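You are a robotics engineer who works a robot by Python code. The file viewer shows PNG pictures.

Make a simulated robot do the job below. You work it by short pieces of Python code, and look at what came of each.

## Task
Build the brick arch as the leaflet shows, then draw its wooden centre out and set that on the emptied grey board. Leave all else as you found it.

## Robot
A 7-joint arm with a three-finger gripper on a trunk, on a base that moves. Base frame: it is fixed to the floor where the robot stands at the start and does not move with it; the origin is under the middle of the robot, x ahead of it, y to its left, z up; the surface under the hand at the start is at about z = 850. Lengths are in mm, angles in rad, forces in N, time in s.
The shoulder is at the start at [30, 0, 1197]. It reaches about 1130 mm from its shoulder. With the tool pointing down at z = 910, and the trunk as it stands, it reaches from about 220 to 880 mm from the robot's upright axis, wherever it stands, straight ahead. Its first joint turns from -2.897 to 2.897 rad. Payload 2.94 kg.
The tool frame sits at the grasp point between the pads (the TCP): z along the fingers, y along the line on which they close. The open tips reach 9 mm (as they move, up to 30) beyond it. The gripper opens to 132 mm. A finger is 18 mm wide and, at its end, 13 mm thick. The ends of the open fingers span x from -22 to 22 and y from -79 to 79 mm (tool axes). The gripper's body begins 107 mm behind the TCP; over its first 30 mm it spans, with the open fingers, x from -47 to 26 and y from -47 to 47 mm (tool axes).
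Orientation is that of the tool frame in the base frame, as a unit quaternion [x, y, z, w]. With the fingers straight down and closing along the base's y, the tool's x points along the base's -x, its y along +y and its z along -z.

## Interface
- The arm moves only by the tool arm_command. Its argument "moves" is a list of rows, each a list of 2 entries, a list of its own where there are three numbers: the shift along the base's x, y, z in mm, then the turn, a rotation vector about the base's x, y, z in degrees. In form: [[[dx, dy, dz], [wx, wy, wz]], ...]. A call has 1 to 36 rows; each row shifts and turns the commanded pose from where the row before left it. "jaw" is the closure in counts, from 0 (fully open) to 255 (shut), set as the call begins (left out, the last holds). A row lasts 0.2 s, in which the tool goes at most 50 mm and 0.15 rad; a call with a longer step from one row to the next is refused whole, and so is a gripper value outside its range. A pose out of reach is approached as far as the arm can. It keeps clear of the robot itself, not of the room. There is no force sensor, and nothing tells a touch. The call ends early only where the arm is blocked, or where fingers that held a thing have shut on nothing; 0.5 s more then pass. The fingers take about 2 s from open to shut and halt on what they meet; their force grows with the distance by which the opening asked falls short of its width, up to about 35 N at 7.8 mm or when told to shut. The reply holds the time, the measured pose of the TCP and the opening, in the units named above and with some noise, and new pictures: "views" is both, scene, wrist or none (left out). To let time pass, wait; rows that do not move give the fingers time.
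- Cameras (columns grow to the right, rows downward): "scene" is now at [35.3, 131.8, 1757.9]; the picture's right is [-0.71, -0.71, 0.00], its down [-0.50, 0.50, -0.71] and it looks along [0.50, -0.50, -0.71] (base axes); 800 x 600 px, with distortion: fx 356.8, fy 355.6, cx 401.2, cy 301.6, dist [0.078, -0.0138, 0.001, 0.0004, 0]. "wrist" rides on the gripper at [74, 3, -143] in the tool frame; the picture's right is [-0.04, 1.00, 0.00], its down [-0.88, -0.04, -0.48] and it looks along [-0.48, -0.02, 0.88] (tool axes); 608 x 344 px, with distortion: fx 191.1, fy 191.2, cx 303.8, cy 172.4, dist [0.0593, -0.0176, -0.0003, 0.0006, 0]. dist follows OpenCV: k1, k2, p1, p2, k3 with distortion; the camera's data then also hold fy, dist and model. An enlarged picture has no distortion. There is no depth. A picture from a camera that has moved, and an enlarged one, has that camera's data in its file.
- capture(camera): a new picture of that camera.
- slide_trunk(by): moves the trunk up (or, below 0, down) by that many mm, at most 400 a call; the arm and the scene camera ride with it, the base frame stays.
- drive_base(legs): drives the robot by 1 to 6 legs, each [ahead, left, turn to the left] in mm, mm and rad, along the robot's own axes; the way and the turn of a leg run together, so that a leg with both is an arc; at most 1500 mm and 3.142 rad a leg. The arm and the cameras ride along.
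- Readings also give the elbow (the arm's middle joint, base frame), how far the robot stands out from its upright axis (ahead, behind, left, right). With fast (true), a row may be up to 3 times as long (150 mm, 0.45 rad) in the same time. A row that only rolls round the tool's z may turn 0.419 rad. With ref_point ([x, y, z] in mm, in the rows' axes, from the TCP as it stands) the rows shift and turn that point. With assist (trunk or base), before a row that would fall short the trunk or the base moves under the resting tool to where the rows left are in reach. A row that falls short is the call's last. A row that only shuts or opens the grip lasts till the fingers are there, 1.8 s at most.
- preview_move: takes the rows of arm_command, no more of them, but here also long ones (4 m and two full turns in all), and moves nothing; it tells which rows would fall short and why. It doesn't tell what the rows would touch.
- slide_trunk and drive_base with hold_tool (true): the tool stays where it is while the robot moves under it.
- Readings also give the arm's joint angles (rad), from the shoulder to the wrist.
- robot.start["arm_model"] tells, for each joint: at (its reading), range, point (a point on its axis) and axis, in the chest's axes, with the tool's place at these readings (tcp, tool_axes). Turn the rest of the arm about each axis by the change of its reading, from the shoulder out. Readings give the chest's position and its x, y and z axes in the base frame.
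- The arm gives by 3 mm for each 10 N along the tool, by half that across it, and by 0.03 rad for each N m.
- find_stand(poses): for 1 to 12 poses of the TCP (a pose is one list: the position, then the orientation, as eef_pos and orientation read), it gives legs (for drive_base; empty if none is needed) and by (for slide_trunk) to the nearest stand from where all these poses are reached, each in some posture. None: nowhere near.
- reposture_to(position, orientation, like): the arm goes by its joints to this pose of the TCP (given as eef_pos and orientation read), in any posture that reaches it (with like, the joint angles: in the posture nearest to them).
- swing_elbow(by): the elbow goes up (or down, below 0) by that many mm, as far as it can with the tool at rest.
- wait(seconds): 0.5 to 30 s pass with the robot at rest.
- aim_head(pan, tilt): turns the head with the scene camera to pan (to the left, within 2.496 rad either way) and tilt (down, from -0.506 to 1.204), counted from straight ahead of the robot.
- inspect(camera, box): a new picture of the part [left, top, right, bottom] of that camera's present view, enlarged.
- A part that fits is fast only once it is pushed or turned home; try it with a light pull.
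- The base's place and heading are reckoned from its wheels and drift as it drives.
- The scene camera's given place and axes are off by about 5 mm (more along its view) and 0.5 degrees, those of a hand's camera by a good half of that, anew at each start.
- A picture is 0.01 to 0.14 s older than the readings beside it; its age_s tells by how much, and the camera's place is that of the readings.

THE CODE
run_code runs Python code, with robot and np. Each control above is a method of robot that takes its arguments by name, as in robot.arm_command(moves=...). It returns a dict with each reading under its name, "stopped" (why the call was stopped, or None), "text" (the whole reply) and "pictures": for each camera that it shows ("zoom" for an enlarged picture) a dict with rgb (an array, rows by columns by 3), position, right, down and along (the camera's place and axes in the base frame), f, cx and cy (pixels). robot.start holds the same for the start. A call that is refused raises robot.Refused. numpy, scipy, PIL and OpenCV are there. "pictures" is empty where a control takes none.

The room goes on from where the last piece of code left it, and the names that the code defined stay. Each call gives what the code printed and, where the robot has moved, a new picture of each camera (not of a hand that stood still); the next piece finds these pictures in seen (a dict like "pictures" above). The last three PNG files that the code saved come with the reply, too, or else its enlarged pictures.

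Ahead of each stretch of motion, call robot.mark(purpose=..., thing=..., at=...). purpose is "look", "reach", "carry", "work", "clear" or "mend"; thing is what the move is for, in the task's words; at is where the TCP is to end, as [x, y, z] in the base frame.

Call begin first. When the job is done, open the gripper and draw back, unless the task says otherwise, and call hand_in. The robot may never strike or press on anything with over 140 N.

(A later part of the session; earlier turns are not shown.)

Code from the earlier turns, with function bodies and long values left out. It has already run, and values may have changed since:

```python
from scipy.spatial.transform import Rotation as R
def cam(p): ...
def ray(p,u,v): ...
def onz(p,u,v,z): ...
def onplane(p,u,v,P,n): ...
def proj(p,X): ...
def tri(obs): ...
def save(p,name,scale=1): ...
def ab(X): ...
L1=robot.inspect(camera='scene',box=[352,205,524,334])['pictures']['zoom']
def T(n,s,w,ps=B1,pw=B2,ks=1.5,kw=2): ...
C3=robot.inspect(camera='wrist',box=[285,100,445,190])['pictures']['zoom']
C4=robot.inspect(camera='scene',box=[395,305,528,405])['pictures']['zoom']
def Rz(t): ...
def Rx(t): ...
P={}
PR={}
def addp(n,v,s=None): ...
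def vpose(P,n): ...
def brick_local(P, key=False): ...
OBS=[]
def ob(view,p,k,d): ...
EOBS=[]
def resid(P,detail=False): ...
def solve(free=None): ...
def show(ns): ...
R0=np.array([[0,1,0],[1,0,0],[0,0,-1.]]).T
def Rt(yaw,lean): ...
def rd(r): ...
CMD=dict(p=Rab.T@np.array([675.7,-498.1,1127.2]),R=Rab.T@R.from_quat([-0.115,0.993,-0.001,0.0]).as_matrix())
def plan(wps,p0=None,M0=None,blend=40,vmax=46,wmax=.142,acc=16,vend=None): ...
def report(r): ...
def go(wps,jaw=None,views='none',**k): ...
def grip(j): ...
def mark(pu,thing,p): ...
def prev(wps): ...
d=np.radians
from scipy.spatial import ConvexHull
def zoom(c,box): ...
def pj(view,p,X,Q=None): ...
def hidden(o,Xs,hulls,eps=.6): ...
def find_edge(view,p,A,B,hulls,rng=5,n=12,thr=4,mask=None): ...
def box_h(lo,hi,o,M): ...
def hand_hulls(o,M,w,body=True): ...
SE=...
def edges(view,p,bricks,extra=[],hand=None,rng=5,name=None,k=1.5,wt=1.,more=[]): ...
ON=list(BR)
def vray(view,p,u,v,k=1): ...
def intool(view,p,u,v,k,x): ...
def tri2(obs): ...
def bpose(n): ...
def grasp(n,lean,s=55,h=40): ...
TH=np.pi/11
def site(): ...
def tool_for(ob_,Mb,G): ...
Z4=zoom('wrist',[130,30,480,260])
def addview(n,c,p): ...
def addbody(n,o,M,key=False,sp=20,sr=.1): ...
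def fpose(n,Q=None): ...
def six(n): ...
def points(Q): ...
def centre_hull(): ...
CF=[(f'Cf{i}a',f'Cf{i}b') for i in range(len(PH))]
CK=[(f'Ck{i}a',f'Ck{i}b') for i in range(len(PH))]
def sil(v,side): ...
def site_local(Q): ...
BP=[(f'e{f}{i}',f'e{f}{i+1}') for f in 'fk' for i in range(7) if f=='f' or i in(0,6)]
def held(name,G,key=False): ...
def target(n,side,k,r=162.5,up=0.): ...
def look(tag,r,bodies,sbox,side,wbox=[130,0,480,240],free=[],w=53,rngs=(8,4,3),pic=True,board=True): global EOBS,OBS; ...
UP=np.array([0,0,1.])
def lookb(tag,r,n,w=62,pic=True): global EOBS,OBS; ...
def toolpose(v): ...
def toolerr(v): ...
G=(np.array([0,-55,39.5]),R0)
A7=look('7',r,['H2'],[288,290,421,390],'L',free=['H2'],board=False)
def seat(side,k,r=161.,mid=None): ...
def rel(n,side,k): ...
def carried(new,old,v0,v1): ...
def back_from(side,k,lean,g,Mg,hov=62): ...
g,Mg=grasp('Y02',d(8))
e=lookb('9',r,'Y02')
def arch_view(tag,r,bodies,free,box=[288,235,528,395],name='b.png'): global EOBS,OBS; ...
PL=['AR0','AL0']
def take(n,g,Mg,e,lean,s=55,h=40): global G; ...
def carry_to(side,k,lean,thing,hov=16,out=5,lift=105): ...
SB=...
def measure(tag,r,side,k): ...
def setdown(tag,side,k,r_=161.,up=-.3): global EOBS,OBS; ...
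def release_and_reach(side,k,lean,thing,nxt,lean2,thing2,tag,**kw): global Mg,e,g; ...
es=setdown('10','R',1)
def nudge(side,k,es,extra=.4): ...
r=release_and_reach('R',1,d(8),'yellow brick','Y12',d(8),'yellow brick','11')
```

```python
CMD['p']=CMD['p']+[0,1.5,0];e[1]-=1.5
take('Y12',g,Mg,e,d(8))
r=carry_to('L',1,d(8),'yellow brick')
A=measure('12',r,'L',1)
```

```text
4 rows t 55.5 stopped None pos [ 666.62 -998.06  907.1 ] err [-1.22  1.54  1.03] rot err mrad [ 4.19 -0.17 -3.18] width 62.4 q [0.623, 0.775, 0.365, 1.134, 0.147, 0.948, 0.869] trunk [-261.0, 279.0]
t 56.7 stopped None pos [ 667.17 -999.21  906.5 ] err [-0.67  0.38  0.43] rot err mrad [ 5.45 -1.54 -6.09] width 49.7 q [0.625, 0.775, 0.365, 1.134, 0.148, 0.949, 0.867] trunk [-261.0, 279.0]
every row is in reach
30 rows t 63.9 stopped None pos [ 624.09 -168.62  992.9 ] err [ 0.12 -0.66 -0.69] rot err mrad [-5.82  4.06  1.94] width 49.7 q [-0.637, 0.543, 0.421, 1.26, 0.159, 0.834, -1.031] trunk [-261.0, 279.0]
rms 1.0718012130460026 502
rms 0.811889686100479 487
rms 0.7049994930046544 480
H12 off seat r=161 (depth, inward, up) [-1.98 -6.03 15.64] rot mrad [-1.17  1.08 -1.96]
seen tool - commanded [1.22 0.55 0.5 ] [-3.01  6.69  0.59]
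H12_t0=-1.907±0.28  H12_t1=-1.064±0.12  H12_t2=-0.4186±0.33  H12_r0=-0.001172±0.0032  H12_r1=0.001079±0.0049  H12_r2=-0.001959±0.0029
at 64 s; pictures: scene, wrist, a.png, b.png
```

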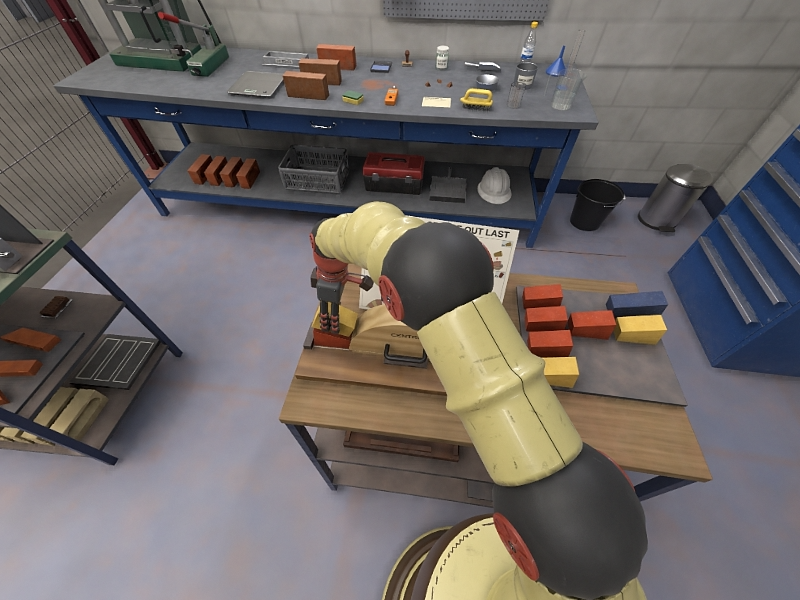

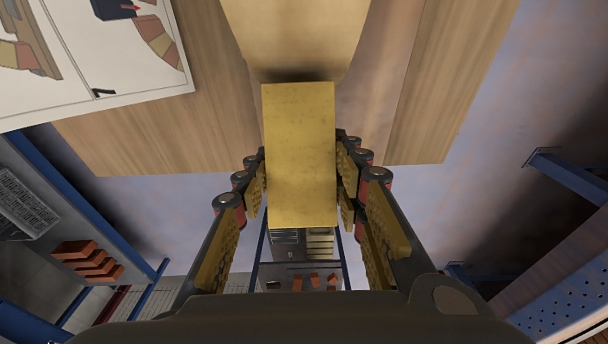

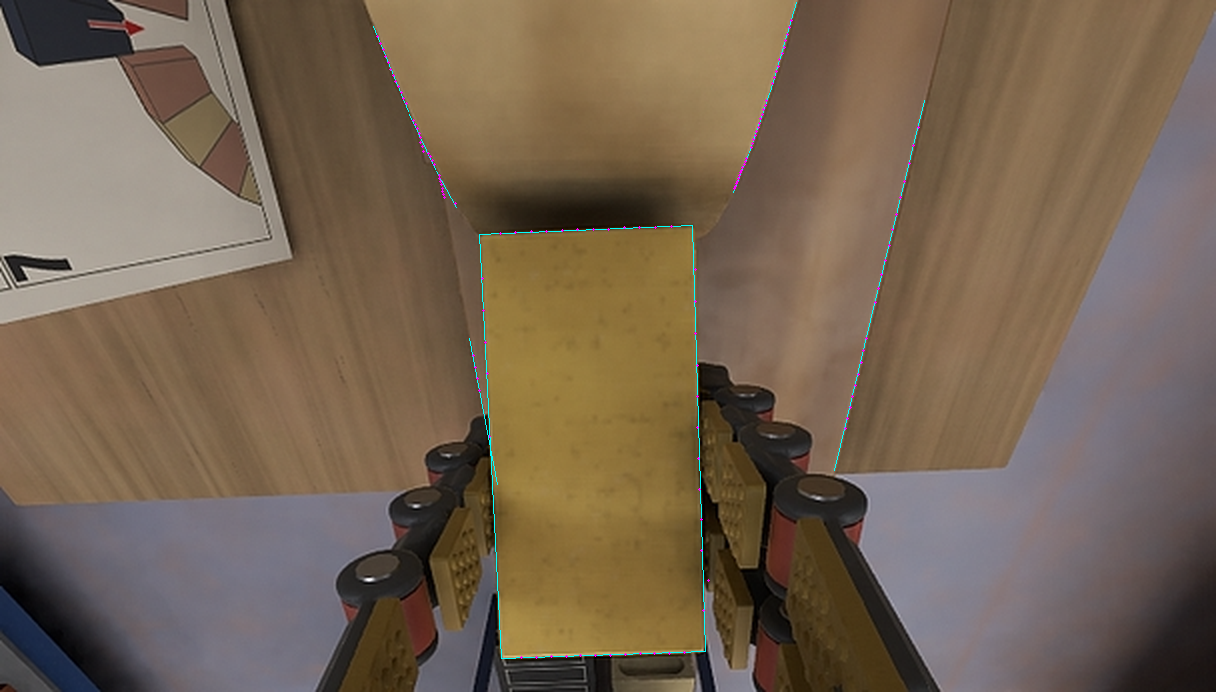

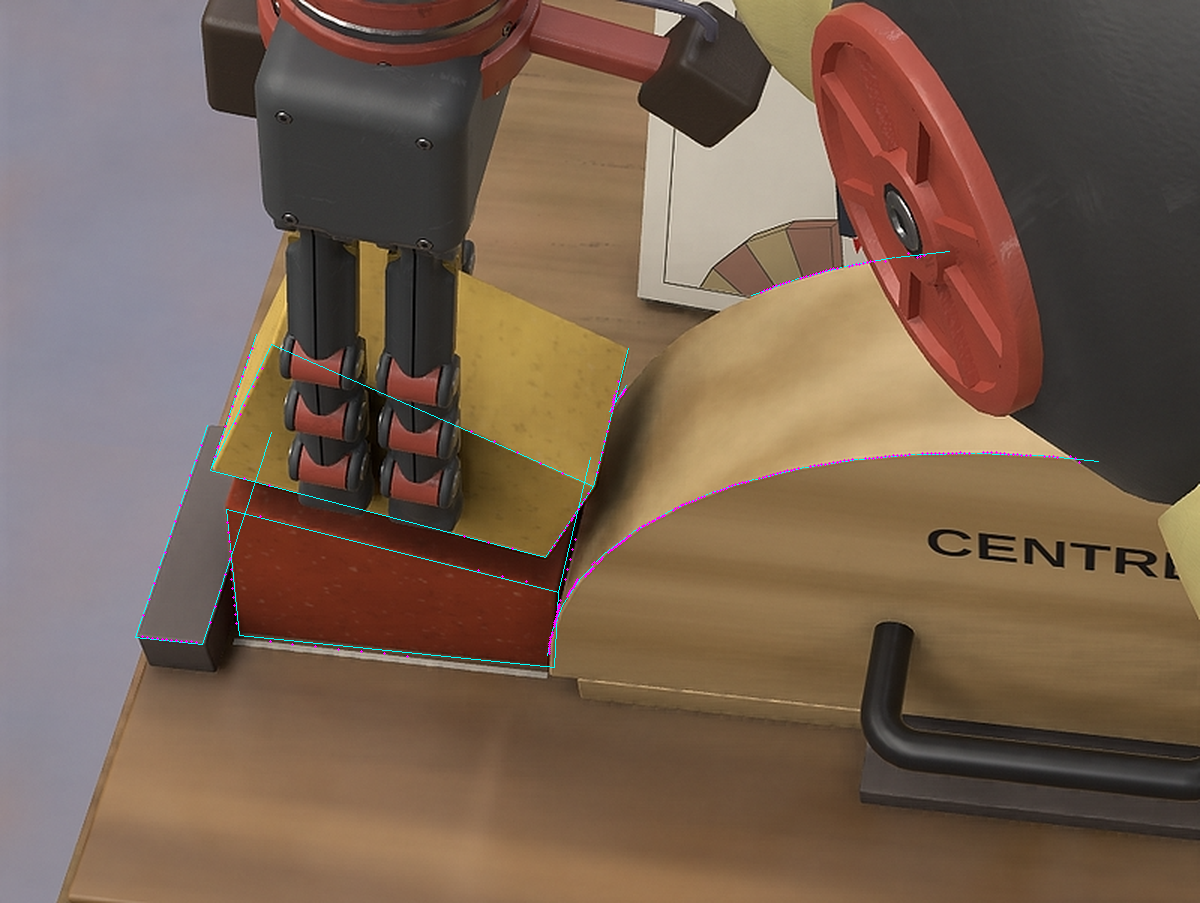

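```python
bl,e1=tri2([('w12',A[0][1],291,258,2),('s12',A[1][1],638,297,1.5),('w7',A7[0][1],238,246,2)])
br,e2=tri2([('w4',Z4,836,358,2),('s1',C4,899,236,1.5),('w1',C3,237,626,2)])
print(bl,e1,br,e2)
# top corners: on the scene ray, square to the bottom edge
u=(bl-br)/np.linalg.norm(bl-br)
tops=[]
for uv,b0 in(((91,39),bl),((1228,188),br)):
    o,dd=vray('s1',L1,*uv,1.6);X=o+dd*((b0-o)@u)/(dd@u);tops.append(X);print(X)
o,dd=vray('s1',L1,1228,188,1.6);o2,d2=vray('w4',Z4,916,0,2);_,d3=vray('w4',Z4,836,358,2);n_=np.cross(d2,d3);print(o+dd*((o2-o)@n_)/(dd@n_))
```

```text
[ 758.94 -197.54  858.34] [0.1, 0.3, 0.3] [ 721.62 -615.68  856.26] [0.5, 0.9, 0.4]
[ 905.09 -211.89 1121.36]
[ 875.09 -630.67 1114.87]
[ 472.69 -518.44 1445.43]
at 64 s; pictures: none, as the robot has not moved
```

```python
LEAF=ConvexHull(np.array([bl,br,tops[0],tops[1],[tops[0][0],tops[0][1],855],[tops[1][0],tops[1][1],855]])).equations
def boxpts(lo,hi,s=12):
    ax=[np.linspace(l,h,max(2,int((h-l)/s)+1)) for l,h in zip(lo,hi)];g_=np.stack(np.meshgrid(*ax,indexing='ij'),-1).reshape(-1,3)
    return g_[((g_==lo)|(g_==hi)).any(1)]
def handpts(w):
    return dict(fingers=np.vstack([boxpts((-22,w/2,-60),(22,w/2+20,23)),boxpts((-10,-w/2-20,-60),(10,-w/2,23)),boxpts((-23,-w/2-21,-105),(23,w/2+21,-60))]),
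      body=np.vstack([boxpts((-30,-47,-165),(28,47,-103)),boxpts((-52,-20,-165),(-28,20,-115)),boxpts((52,-15,-175),(100,22,-130)),boxpts((-48,-48,-320),(48,48,-165))]))
def clearance(wps,w,G=None,key=False,thr=25,**k):
    rows,ps,Ms=plan(wps,**k);H=handpts(w);X=points(P)
    if G is not None:
        v=np.array(list(brick_local(P,key).values()));v=np.vstack([v[i]+t*(v[j]-v[i]) for i in range(8) for j in range(i) for t in(0,.25,.5,.75,1)]);H['brick']=(v-G[0])@G[1]
    O={n:ConvexHull(np.array([X[n+q] for q in brick_local(P)])).equations for n in ON+PL};O['centre']=centre_hull();O['leaflet']=LEAF
    ps2=np.vstack([ps,(ps[1:]+ps[:-1])/2]);Ms2=np.vstack([Ms,(Ms[1:]+Ms[:-1])/2]);idx=np.concatenate([np.arange(len(ps)),np.arange(len(ps)-1)+.5]);res=[]
    for hn,pts in H.items():
        W=np.einsum('nij,mj->nmi',Ms2,pts)+ps2[:,None]
        for on,E in O.items():
            dist=(W@E[:,:3].T+E[:,3]).max(2).min(1);j=dist.argmin()
            if dist[j]<thr: res.append((round(float(dist[j]),1),hn,on,float(idx[j])))
    res.sort();print('clearance',len(rows),res);return res
def release_and_reach(side,k,lean,thing,nxt,lean2,thing2,tag,wpf=None,**kw):
    global g,Mg,e
    nm=f'A{side}{k}';addbody(nm,*seat(side,k),sp=2,sr=.01)
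    if nm not in PL: PL.append(nm)
    g,Mg=grasp(nxt,lean2,**kw)
    wp=(wpf or back_from)(side,k,lean,g,Mg);tx=prev(wp+[(g,Mg)]);print(tx);assert 'every row' in tx
    c=clearance(wp,62,blend=22);assert all(x[0]>(1 if x[1]=='fingers' else 12) for x in c)
    mark('clear',thing,wp[0][0]);r=grip(135);mark('reach',thing2,g)
    r=go(wp,blend=22,views='both');e=lookb(tag,r,nxt);arch_view(tag,r,PL,PL[-2:]);return r
def ok(es): return abs(es[0])<1.8 and abs(es[1])<1.6 and es[2]<3
es=setdown('12','L',1,up=-.5)
if ok(es): r=release_and_reach('L',1,d(8),'yellow brick','R21',d(16),'red brick','13')
```

```text
4 rows t 65.0 stopped None pos [ 622.39 -170.17  978.1 ] err [ 0.4  -0.98  1.69] rot err mrad [-3.89  2.2   0.52] width 49.7 q [-0.639, 0.55, 0.435, 1.269, 0.159, 0.805, -1.035] trunk [-261.0, 279.0]
rms 0.2859630638517597 98
rms 0.24197354072345664 98
AL1 off seat r=161 (depth, inward, up) [ 0.98 -0.61  1.69] rot mrad [-1.29  4.12  0.82]
rms 1.0848445442104906 330
rms 0.7196729509907668 314
AL1 off seat r=161 (depth, inward, up) [ 0.41 -0.31  1.17] rot mrad [-1.11  3.99  0.72]
every row is in reach
clearance 28 [(4.1, 'fingers', 'AL1', 2.5), (6.3, 'fingers', 'R21', 28.0), (14.3, 'fingers', 'AL0', 0.0)]
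t 65.9 stopped None pos [ 623.12 -170.14  976.9 ] err [ 1.13 -0.94  0.49] rot err mrad [-5.12  3.77  0.63] width 62.5 q [-0.639, 0.553, 0.435, 1.267, 0.159, 0.805, -1.033] trunk [-261.0, 279.0]
28 rows t 72.8 stopped None pos [ 748.96 -877.56  967.9 ] err [-0.99  0.51 -0.25] rot err mrad [0.52 0.04 1.02] width 62.5 q [0.466, 0.784, 0.316, 1.044, 0.279, 1.134, 0.979] trunk [-261.0, 279.0]
rms 0.9358925592269937 276
rms 0.3250533595821037 266
rms 0.31814960050498714 287
seen tool - commanded [1.06 1.01 0.41] [-0.23  0.3  -1.92]
rms 0.8367166977671912 785
rms 0.5020411624653625 782
rms 0.37799865665896076 773
AR1 off seat r=161 (depth, inward, up) [ 1.38 -0.05  0.  ] rot mrad [ 0.    0.   -1.44]
AL1 off seat r=161 (depth, inward, up) [0.12 0.31 0.  ] rot mrad [ 0.   -0.    2.84]
at 73 s; pictures: scene, wrist, a.png, b.png, c.png
```

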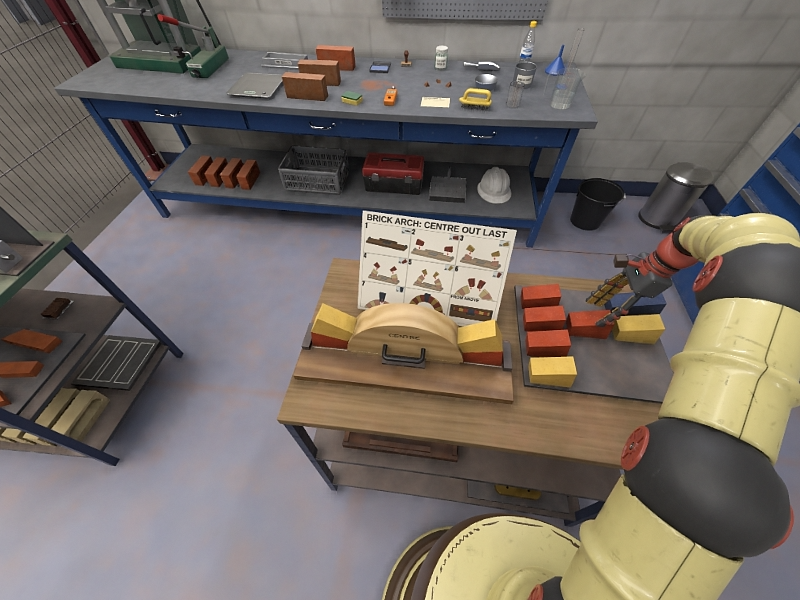

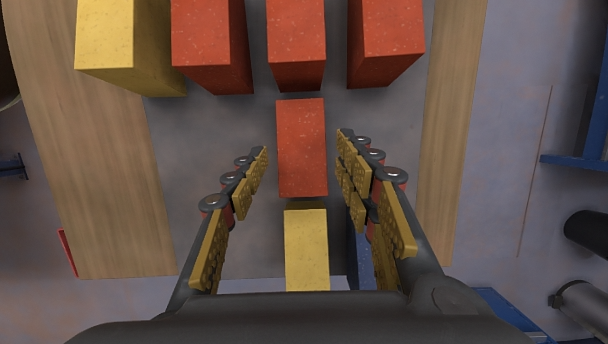

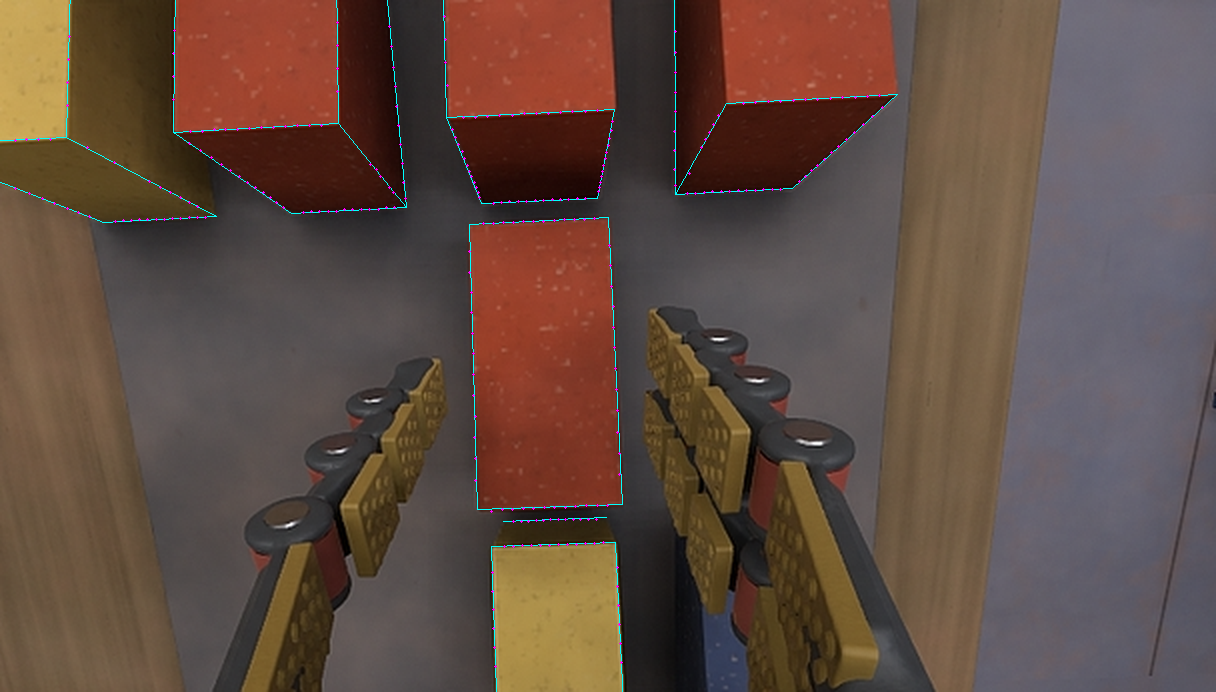

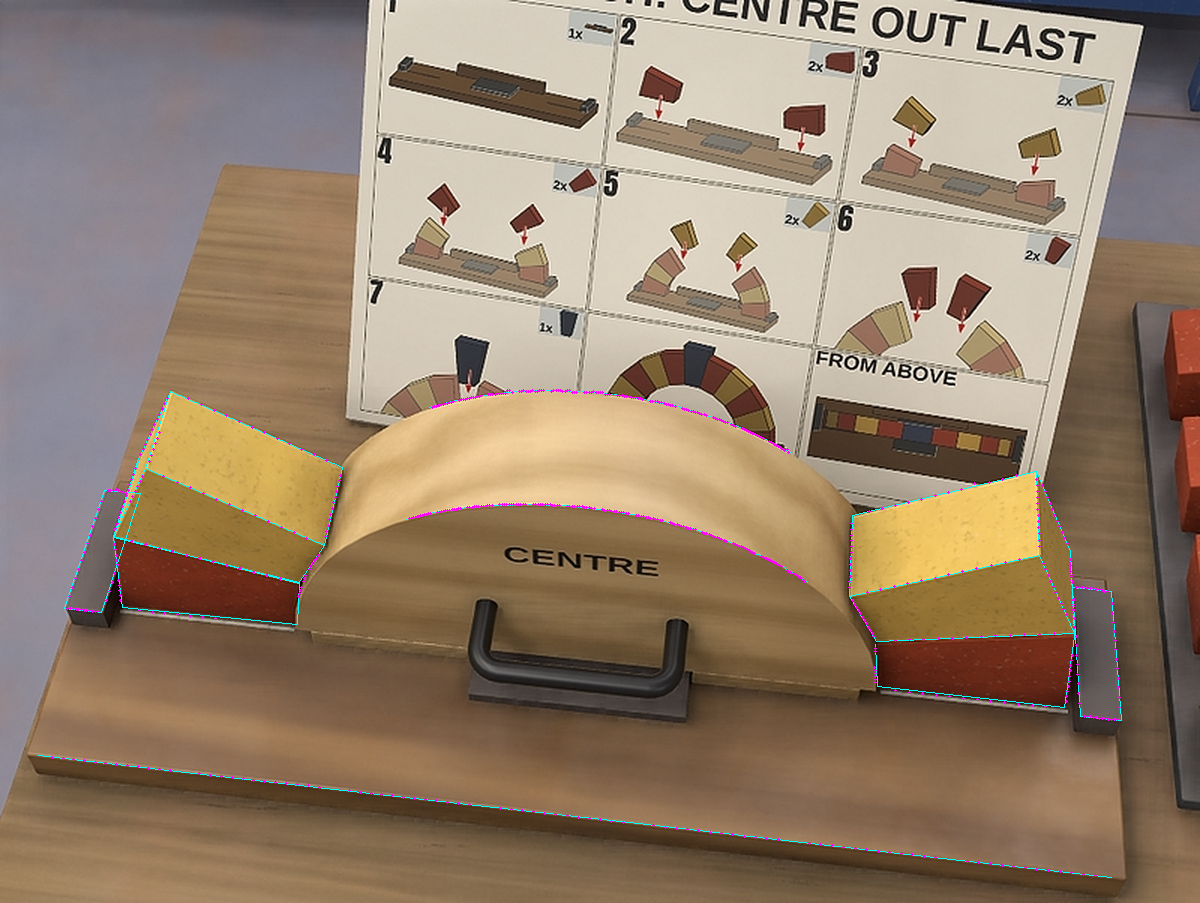

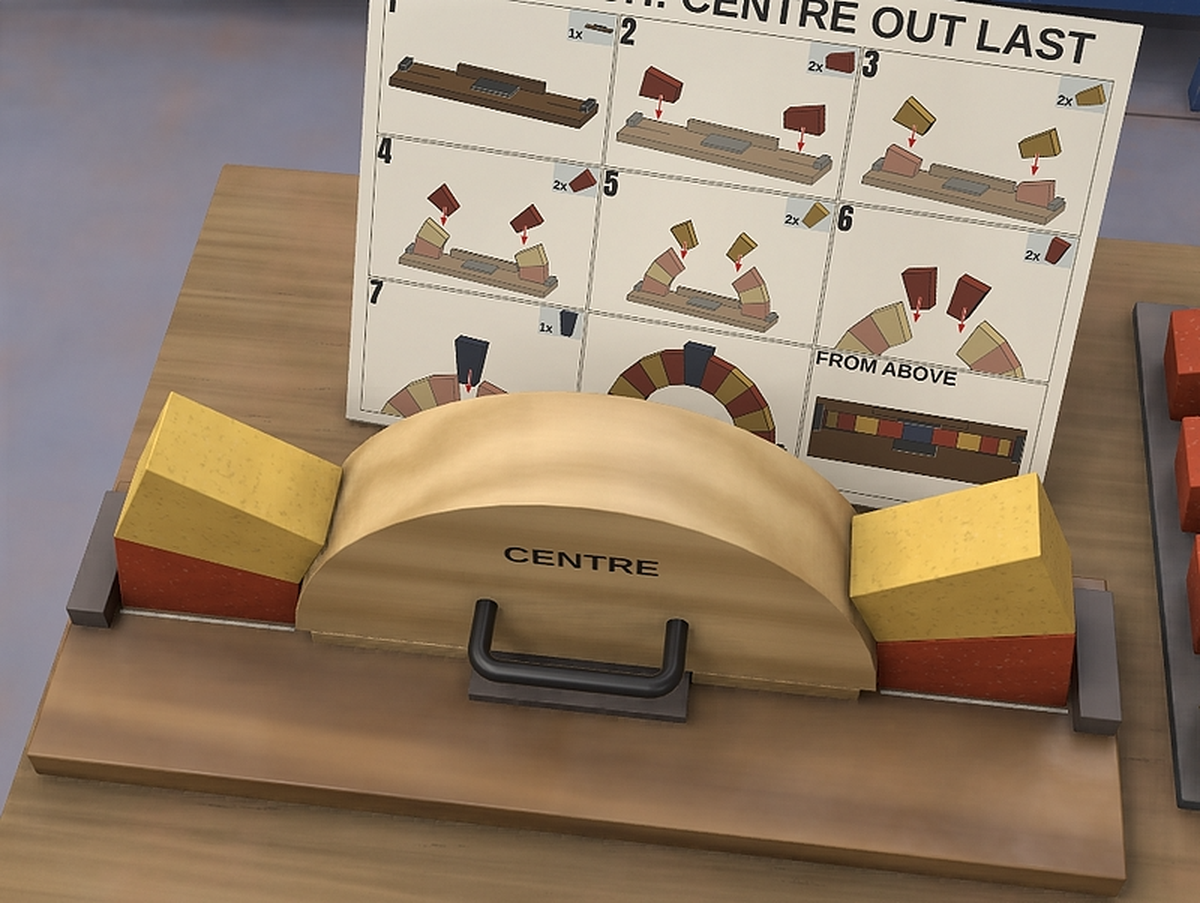

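```python
def carry_wp(side,k,lean,hov=16,out=6,lift=115):
    so,sM=seat(side,k);t,Mt=tool_for(so,sM,G)
    p=CMD['p'];y0=P['syaw'];l1=lean-k*TH;h=t+sM@np.array([0,-out,hov]);dirn=UP+sM@np.array([0,-.2,0])
    if side=='R':
        zt=h[2]+[50,50,55,60,55][k]
        wp=[(p+UP*lift,CMD['R']),((t[0]*.8+p[0]*.2,[0,0,-660,-650,-630][k],zt),Rt(y0,.35*lean+.65*l1)),(h+dirn*40,Mt),(h,Mt,25)]
    else:
        top=[1115,1120,1165,1205,1235][k]
        wp=[(p+UP*lift,CMD['R']),((.75*620+.25*p[0],-650,top-25),Rt(y0+d(50),lean*.55)),((615,-440,top+5),Rt(y0+d(115),lean*.15+l1*.4)),(h+dirn*[0,85,65,60,55][k]+[0,-8,0],Rt(y0+d(174),l1)),(h+dirn*22,Mt),(h,Mt,25)]
    return wp,t,Mt
def carry_to(side,k,lean,thing,**kw):
    wp,t,Mt=carry_wp(side,k,lean,**kw)
    tx=prev(wp+[(t,Mt)]);print(tx);assert 'every row' in tx
    c=clearance(wp,50,G,blend=25);assert all(x[0]>6 for x in c)
    mark('carry',thing,t)
    return go(wp,blend=25,views='both')
take('R21',g,Mg,e,d(16))
r=carry_to('R',2,d(16),'red brick')
A=measure('14',r,'R',2)
```

```text
4 rows t 74.0 stopped None pos [ 751.39 -876.38  905.9 ] err [ 2.08  1.69 -0.04] rot err mrad [ 0.57  0.44 -1.77] width 62.5 q [0.468, 0.859, 0.344, 1.019, 0.291, 1.059, 0.955] trunk [-261.0, 279.0]
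t 75.2 stopped None pos [ 751.27 -876.45  905.9 ] err [ 1.96  1.61 -0.04] rot err mrad [2.08 1.27 1.19] width 49.9 q [0.468, 0.878, 0.298, 1.051, 0.291, 1.054, 0.951] trunk [-261.0, 279.0]
every row is in reach
clearance 15 [(8.3, 'brick', 'centre', 15.0), (13.3, 'brick', 'Y22', 2.5), (16.4, 'brick', 'AR1', 15.0), (22.0, 'brick', 'R20', 0.0)]
15 rows t 79.3 stopped None pos [ 624.97 -518.43 1042.7 ] err [ 2.97  1.55 -1.61] rot err mrad [ 3.43  0.91 -0.98] width 49.9 q [-0.302, 0.267, 0.445, 1.6, -0.342, 0.942, 2.1] trunk [-261.0, 279.0]
rms 1.0139315418754737 664
rms 0.7250935026571187 660
rms 0.6204385030342862 651
H14 off seat r=161 (depth, inward, up) [ 3.22 -6.36 17.77] rot mrad [-0.64 -6.46  5.73]
seen tool - commanded [ 3.75 -0.14  1.49] [1.69 3.29 3.24]
H14_t0=3.094±0.22  H14_t1=-0.3773±0.15  H14_t2=1.742±0.23  H14_r0=-0.0006448±0.0039  H14_r1=-0.00646±0.0036  H14_r2=0.005731±0.0021
at 79 s; pictures: scene, wrist, a.png, b.png
```

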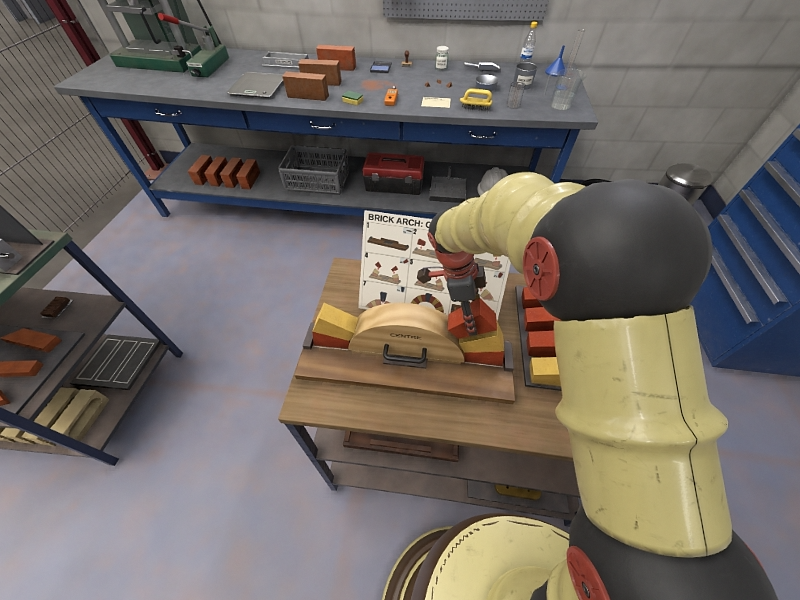

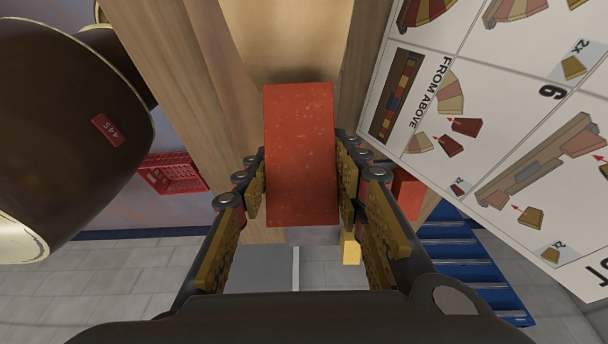

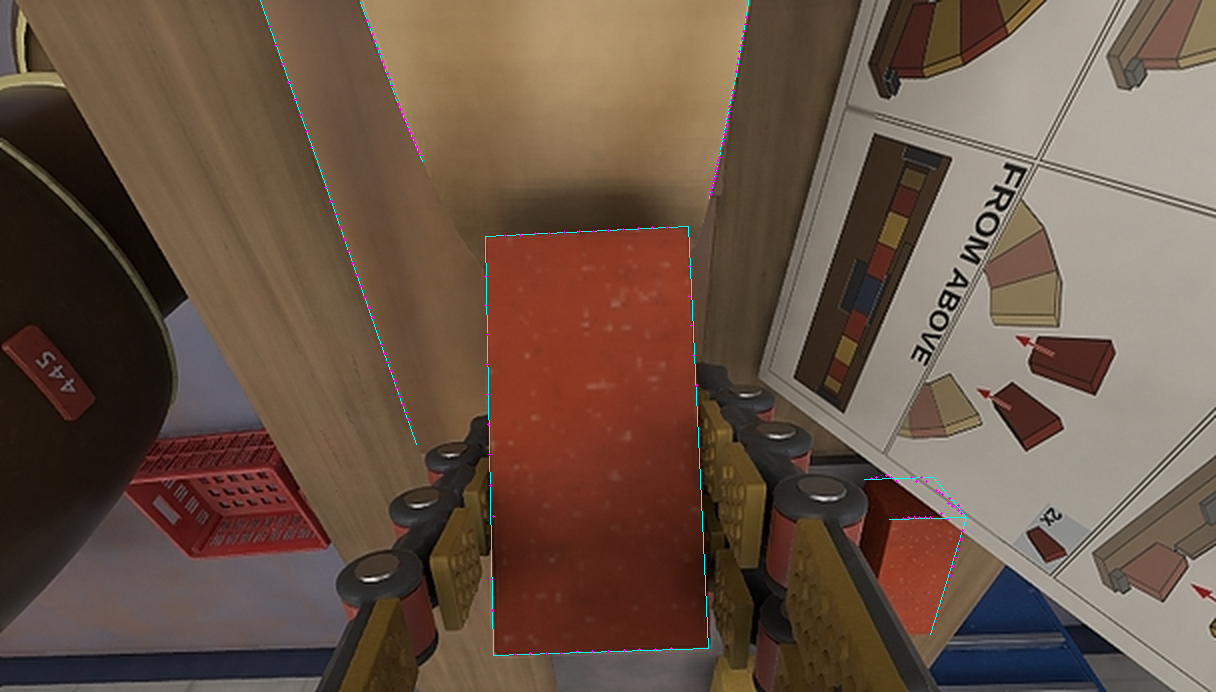

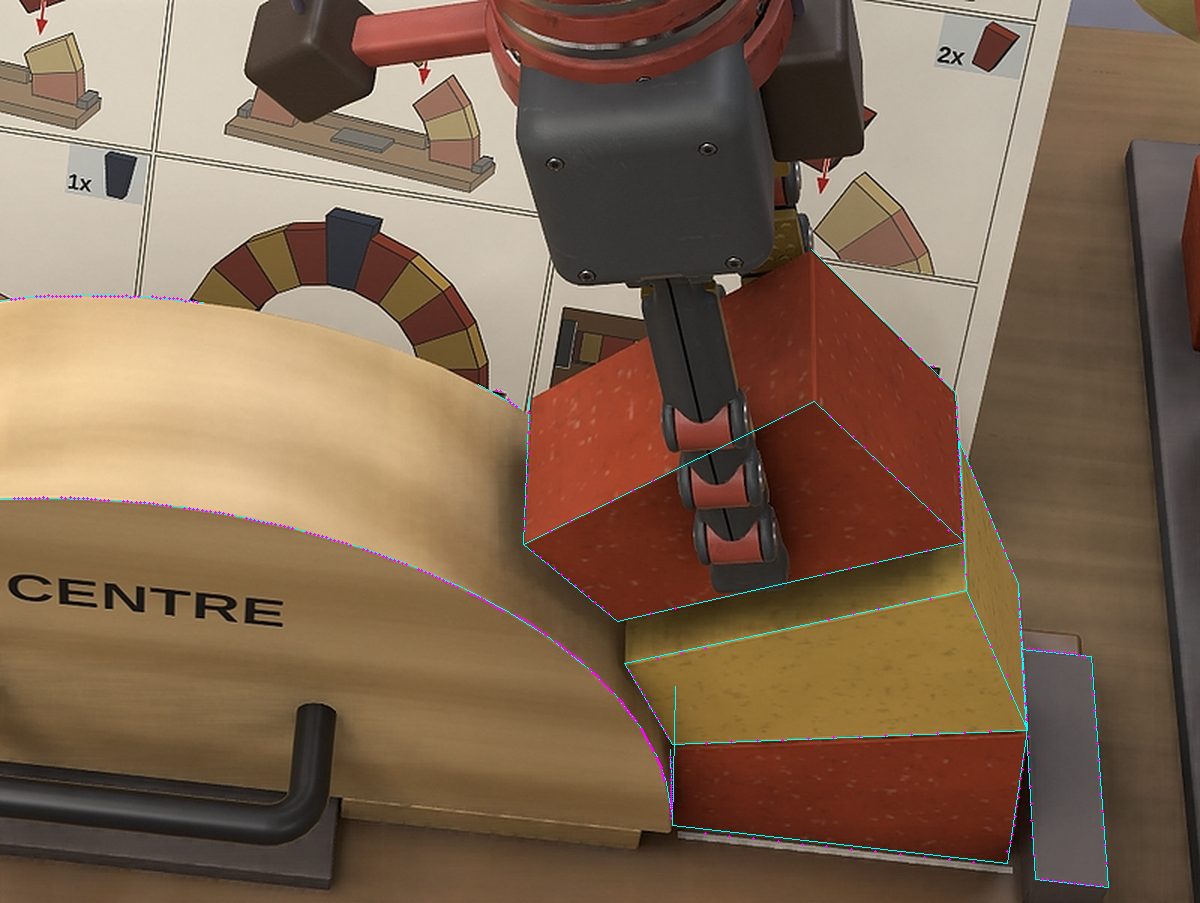

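```python
def back_from(side,k,lean,g,Mg,hov=62):
    p=CMD['p'];y0=P['syaw'];l0=lean-k*TH;l1=np.arcsin(Mg[2,0]);sM=seat(side,k)[1]
    dirn=-CMD['R'][:,2]*.5+UP*.5+sM@np.array([0,-.25,0]);q=p+dirn/np.linalg.norm(dirn)*85;h=g+UP*hov
    if side=='R':
        return [(q,CMD['R']),((g[0]*.4+p[0]*.6,-690,q[2]-25),Rt(y0,.5*l1+.5*l0)),(h+UP*30,Mg),(h,Mg,25)]
    top=[1105,1110,1140,1180,1205][k]
    return [(q,CMD['R']),((618,q[1]-45,top-5),Rt(y0+d(165),l0*.8)),((612,-450,top+5),Rt(y0+d(115),l0*.3)),((.6*612+.4*g[0],-640,top-40),Rt(y0+d(55),l1*.4)),(h+UP*35,Mg),(h,Mg,25)]
es=setdown('14','R',2,up=-.2)
if ok(es): r=release_and_reach('R',2,d(16),'red brick','R30',d(16),'red brick','15')
```

```text
4 rows t 80.4 stopped None pos [ 619.13 -522.3  1028.3 ] err [0.38 2.03 2.55] rot err mrad [ 1.66 -1.95  2.64] width 49.9 q [-0.298, 0.271, 0.466, 1.616, -0.354, 0.902, 2.114] trunk [-261.0, 279.0]
rms 0.9060452730942476 155
rms 0.5969089045804175 169
AR2 off seat r=161 (depth, inward, up) [-1.64 -0.71  1.49] rot mrad [-0.48 -9.14  4.11]
rms 0.8310592783027924 480
rms 0.5998052408175794 472
AR2 off seat r=161 (depth, inward, up) [-1.25 -0.31  0.66] rot mrad [-0.14 -8.37  3.26]
every row is in reach
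clearance 13 [(2.9, 'fingers', 'AR2', 0.0), (6.3, 'fingers', 'R30', 13.0), (10.2, 'fingers', 'AR1', 0.0), (12.7, 'fingers', 'R20', 13.0)]
t 81.5 stopped None pos [ 618.49 -523.28 1025.5 ] err [-0.26  1.05 -0.25] rot err mrad [-0.   -3.98 -2.74] width 62.4 q [-0.297, 0.274, 0.469, 1.616, -0.356, 0.902, 2.122] trunk [-261.0, 279.0]
13 rows t 85.1 stopped None pos [ 833.27 -755.67  967.5 ] err [ 0.71  0.9  -0.65] rot err mrad [-5.13 -0.09  0.69] width 62.4 q [0.279, 0.901, 0.241, 0.927, 0.291, 1.161, 1.164] trunk [-261.0, 279.0]
rms 0.5196781927609354 159
rms 0.36302525011290143 160
rms 0.2642321424891181 160
seen tool - commanded [ 1.01 -0.07 -1.06] [-2.76  0.73  1.59]
rms 0.8452518485078574 858
rms 0.500247120125888 854
rms 0.39910339101498005 845
AL1 off seat r=161 (depth, inward, up) [ 0.06  0.3  -0.  ] rot mrad [0.   0.   2.26]
AR2 off seat r=161 (depth, inward, up) [-0.93  0.15  0.  ] rot mrad [ 0.    0.   -2.94]
at 85 s; pictures: scene, wrist, a.png, b.png, c.png
```

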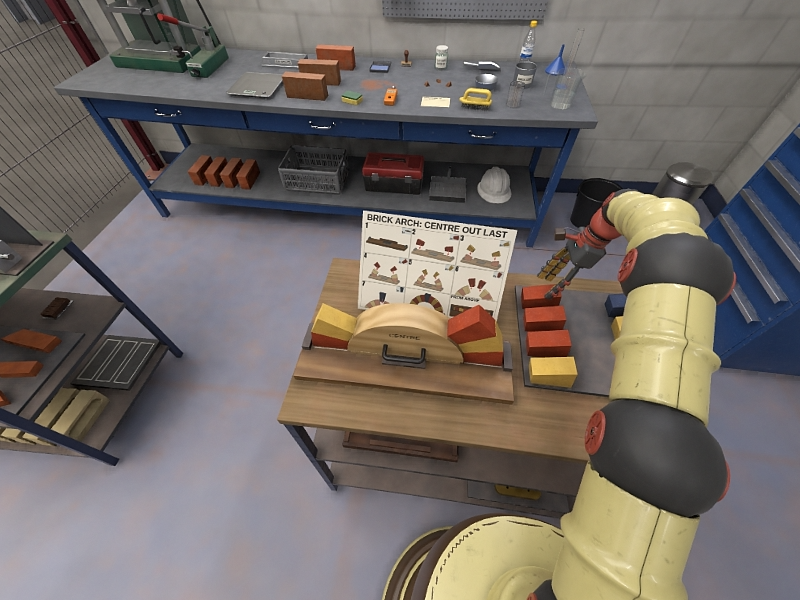

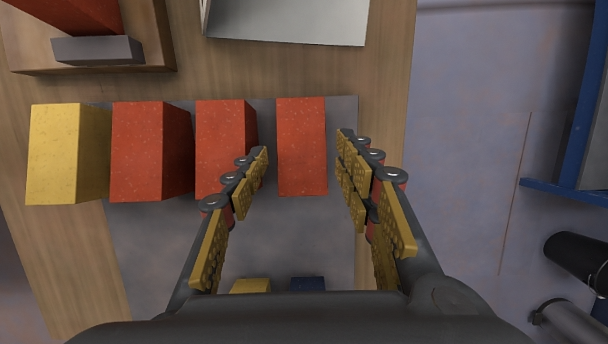

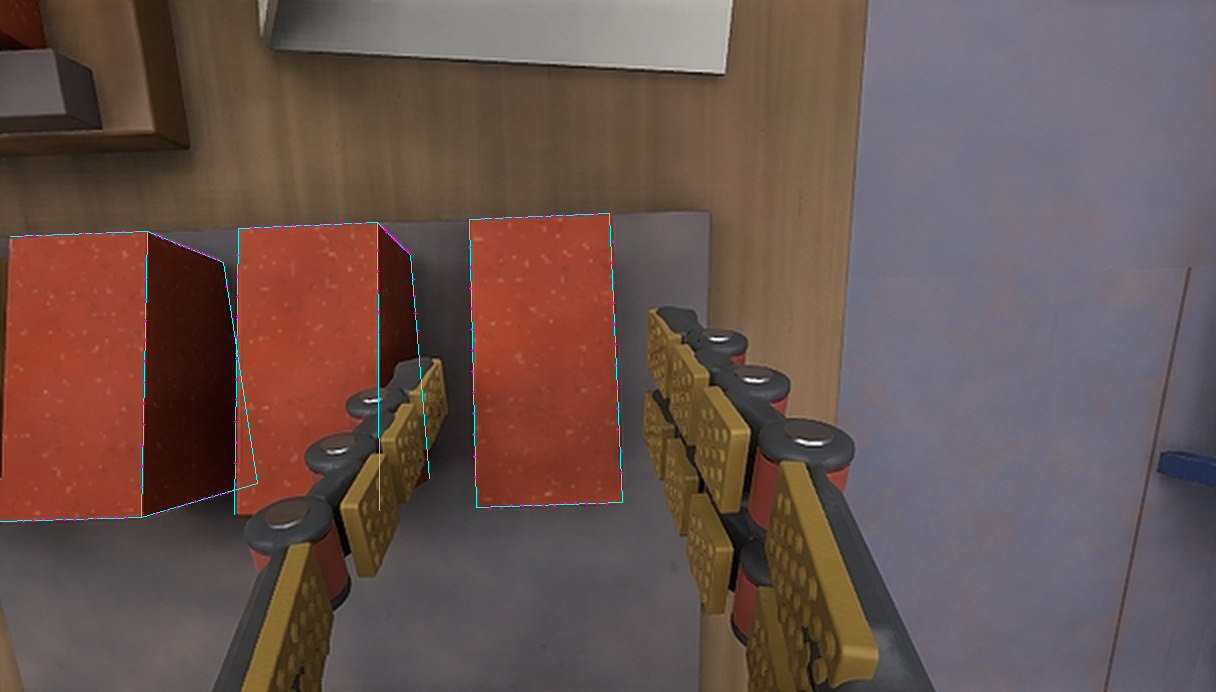

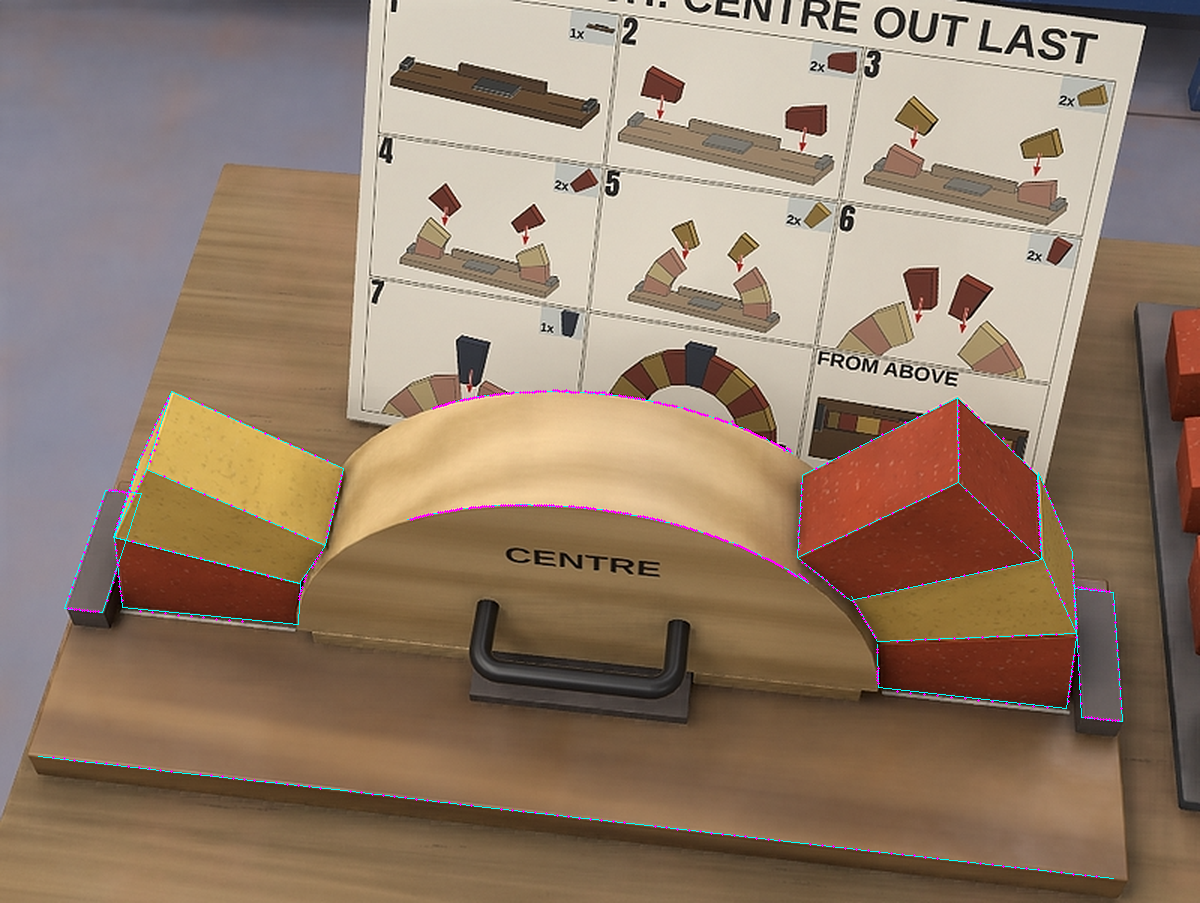

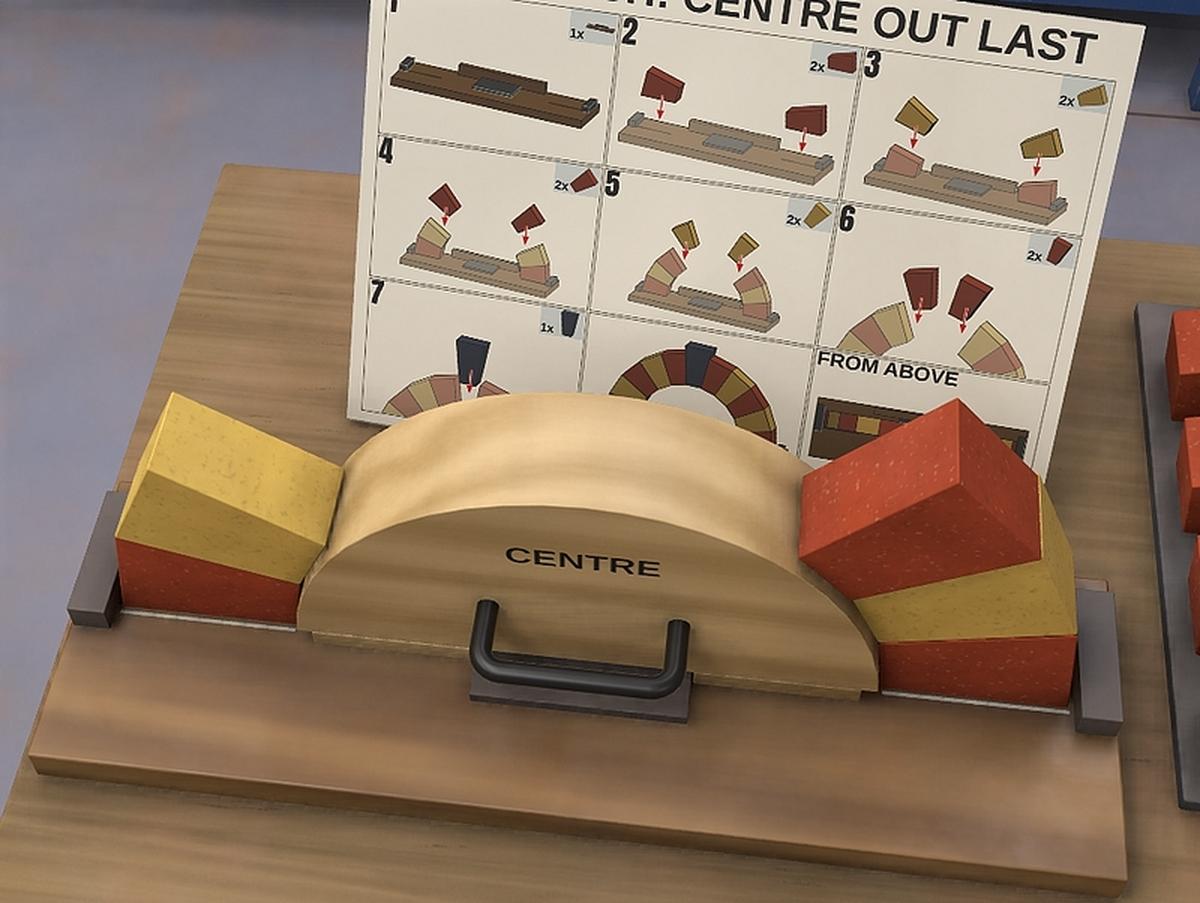

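```python
take('R30',g,Mg,e,d(16))
r=carry_to('L',2,d(16),'red brick',lift=125)
A=measure('16',r,'L',2)
```

```text
4 rows t 86.3 stopped None pos [ 835.16 -755.9   904.4 ] err [ 3.22  0.66 -2.28] rot err mrad [-3.58  1.14  0.86] width 62.4 q [0.278, 0.974, 0.265, 0.902, 0.302, 1.091, 1.141] trunk [-261.0, 279.0]
t 87.2 stopped None pos [ 835.01 -755.66  904.4 ] err [ 3.07  0.9  -2.28] rot err mrad [-2.76  6.49  3.19] width 49.5 q [0.278, 0.977, 0.264, 0.899, 0.3, 1.098, 1.143] trunk [-261.0, 279.0]
every row is in reach
clearance 29 [(8.4, 'brick', 'centre', 29.0), (11.7, 'fingers', 'R20', 1.0), (16.3, 'brick', 'AL1', 29.0), (18.8, 'brick', 'AR2', 14.5)]
29 rows t 94.1 stopped None pos [ 622.23 -206.39 1044.4 ] err [-1.52  1.26 -0.38] rot err mrad [-4.3   7.06 -5.81] width 49.5 q [-0.543, 0.379, 0.466, 1.37, 0.351, 0.801, -1.246] trunk [-261.0, 279.0]
rms 0.8854906465502445 577
rms 0.6920361576021049 626
rms 0.6211867441787505 619
H16 off seat r=161 (depth, inward, up) [-0.75 -9.54 17.28] rot mrad [10.19  7.18 -6.11]
seen tool - commanded [-0.24  2.82  1.1 ] [-1.91  7.05 -4.13]
H16_t0=-0.6211±0.29  H16_t1=-3.284±0.16  H16_t2=1.786±0.29  H16_r0=0.01019±0.0045  H16_r1=0.007183±0.0051  H16_r2=-0.006113±0.0023
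at 94 s; pictures: scene, wrist, a.png, b.png
```

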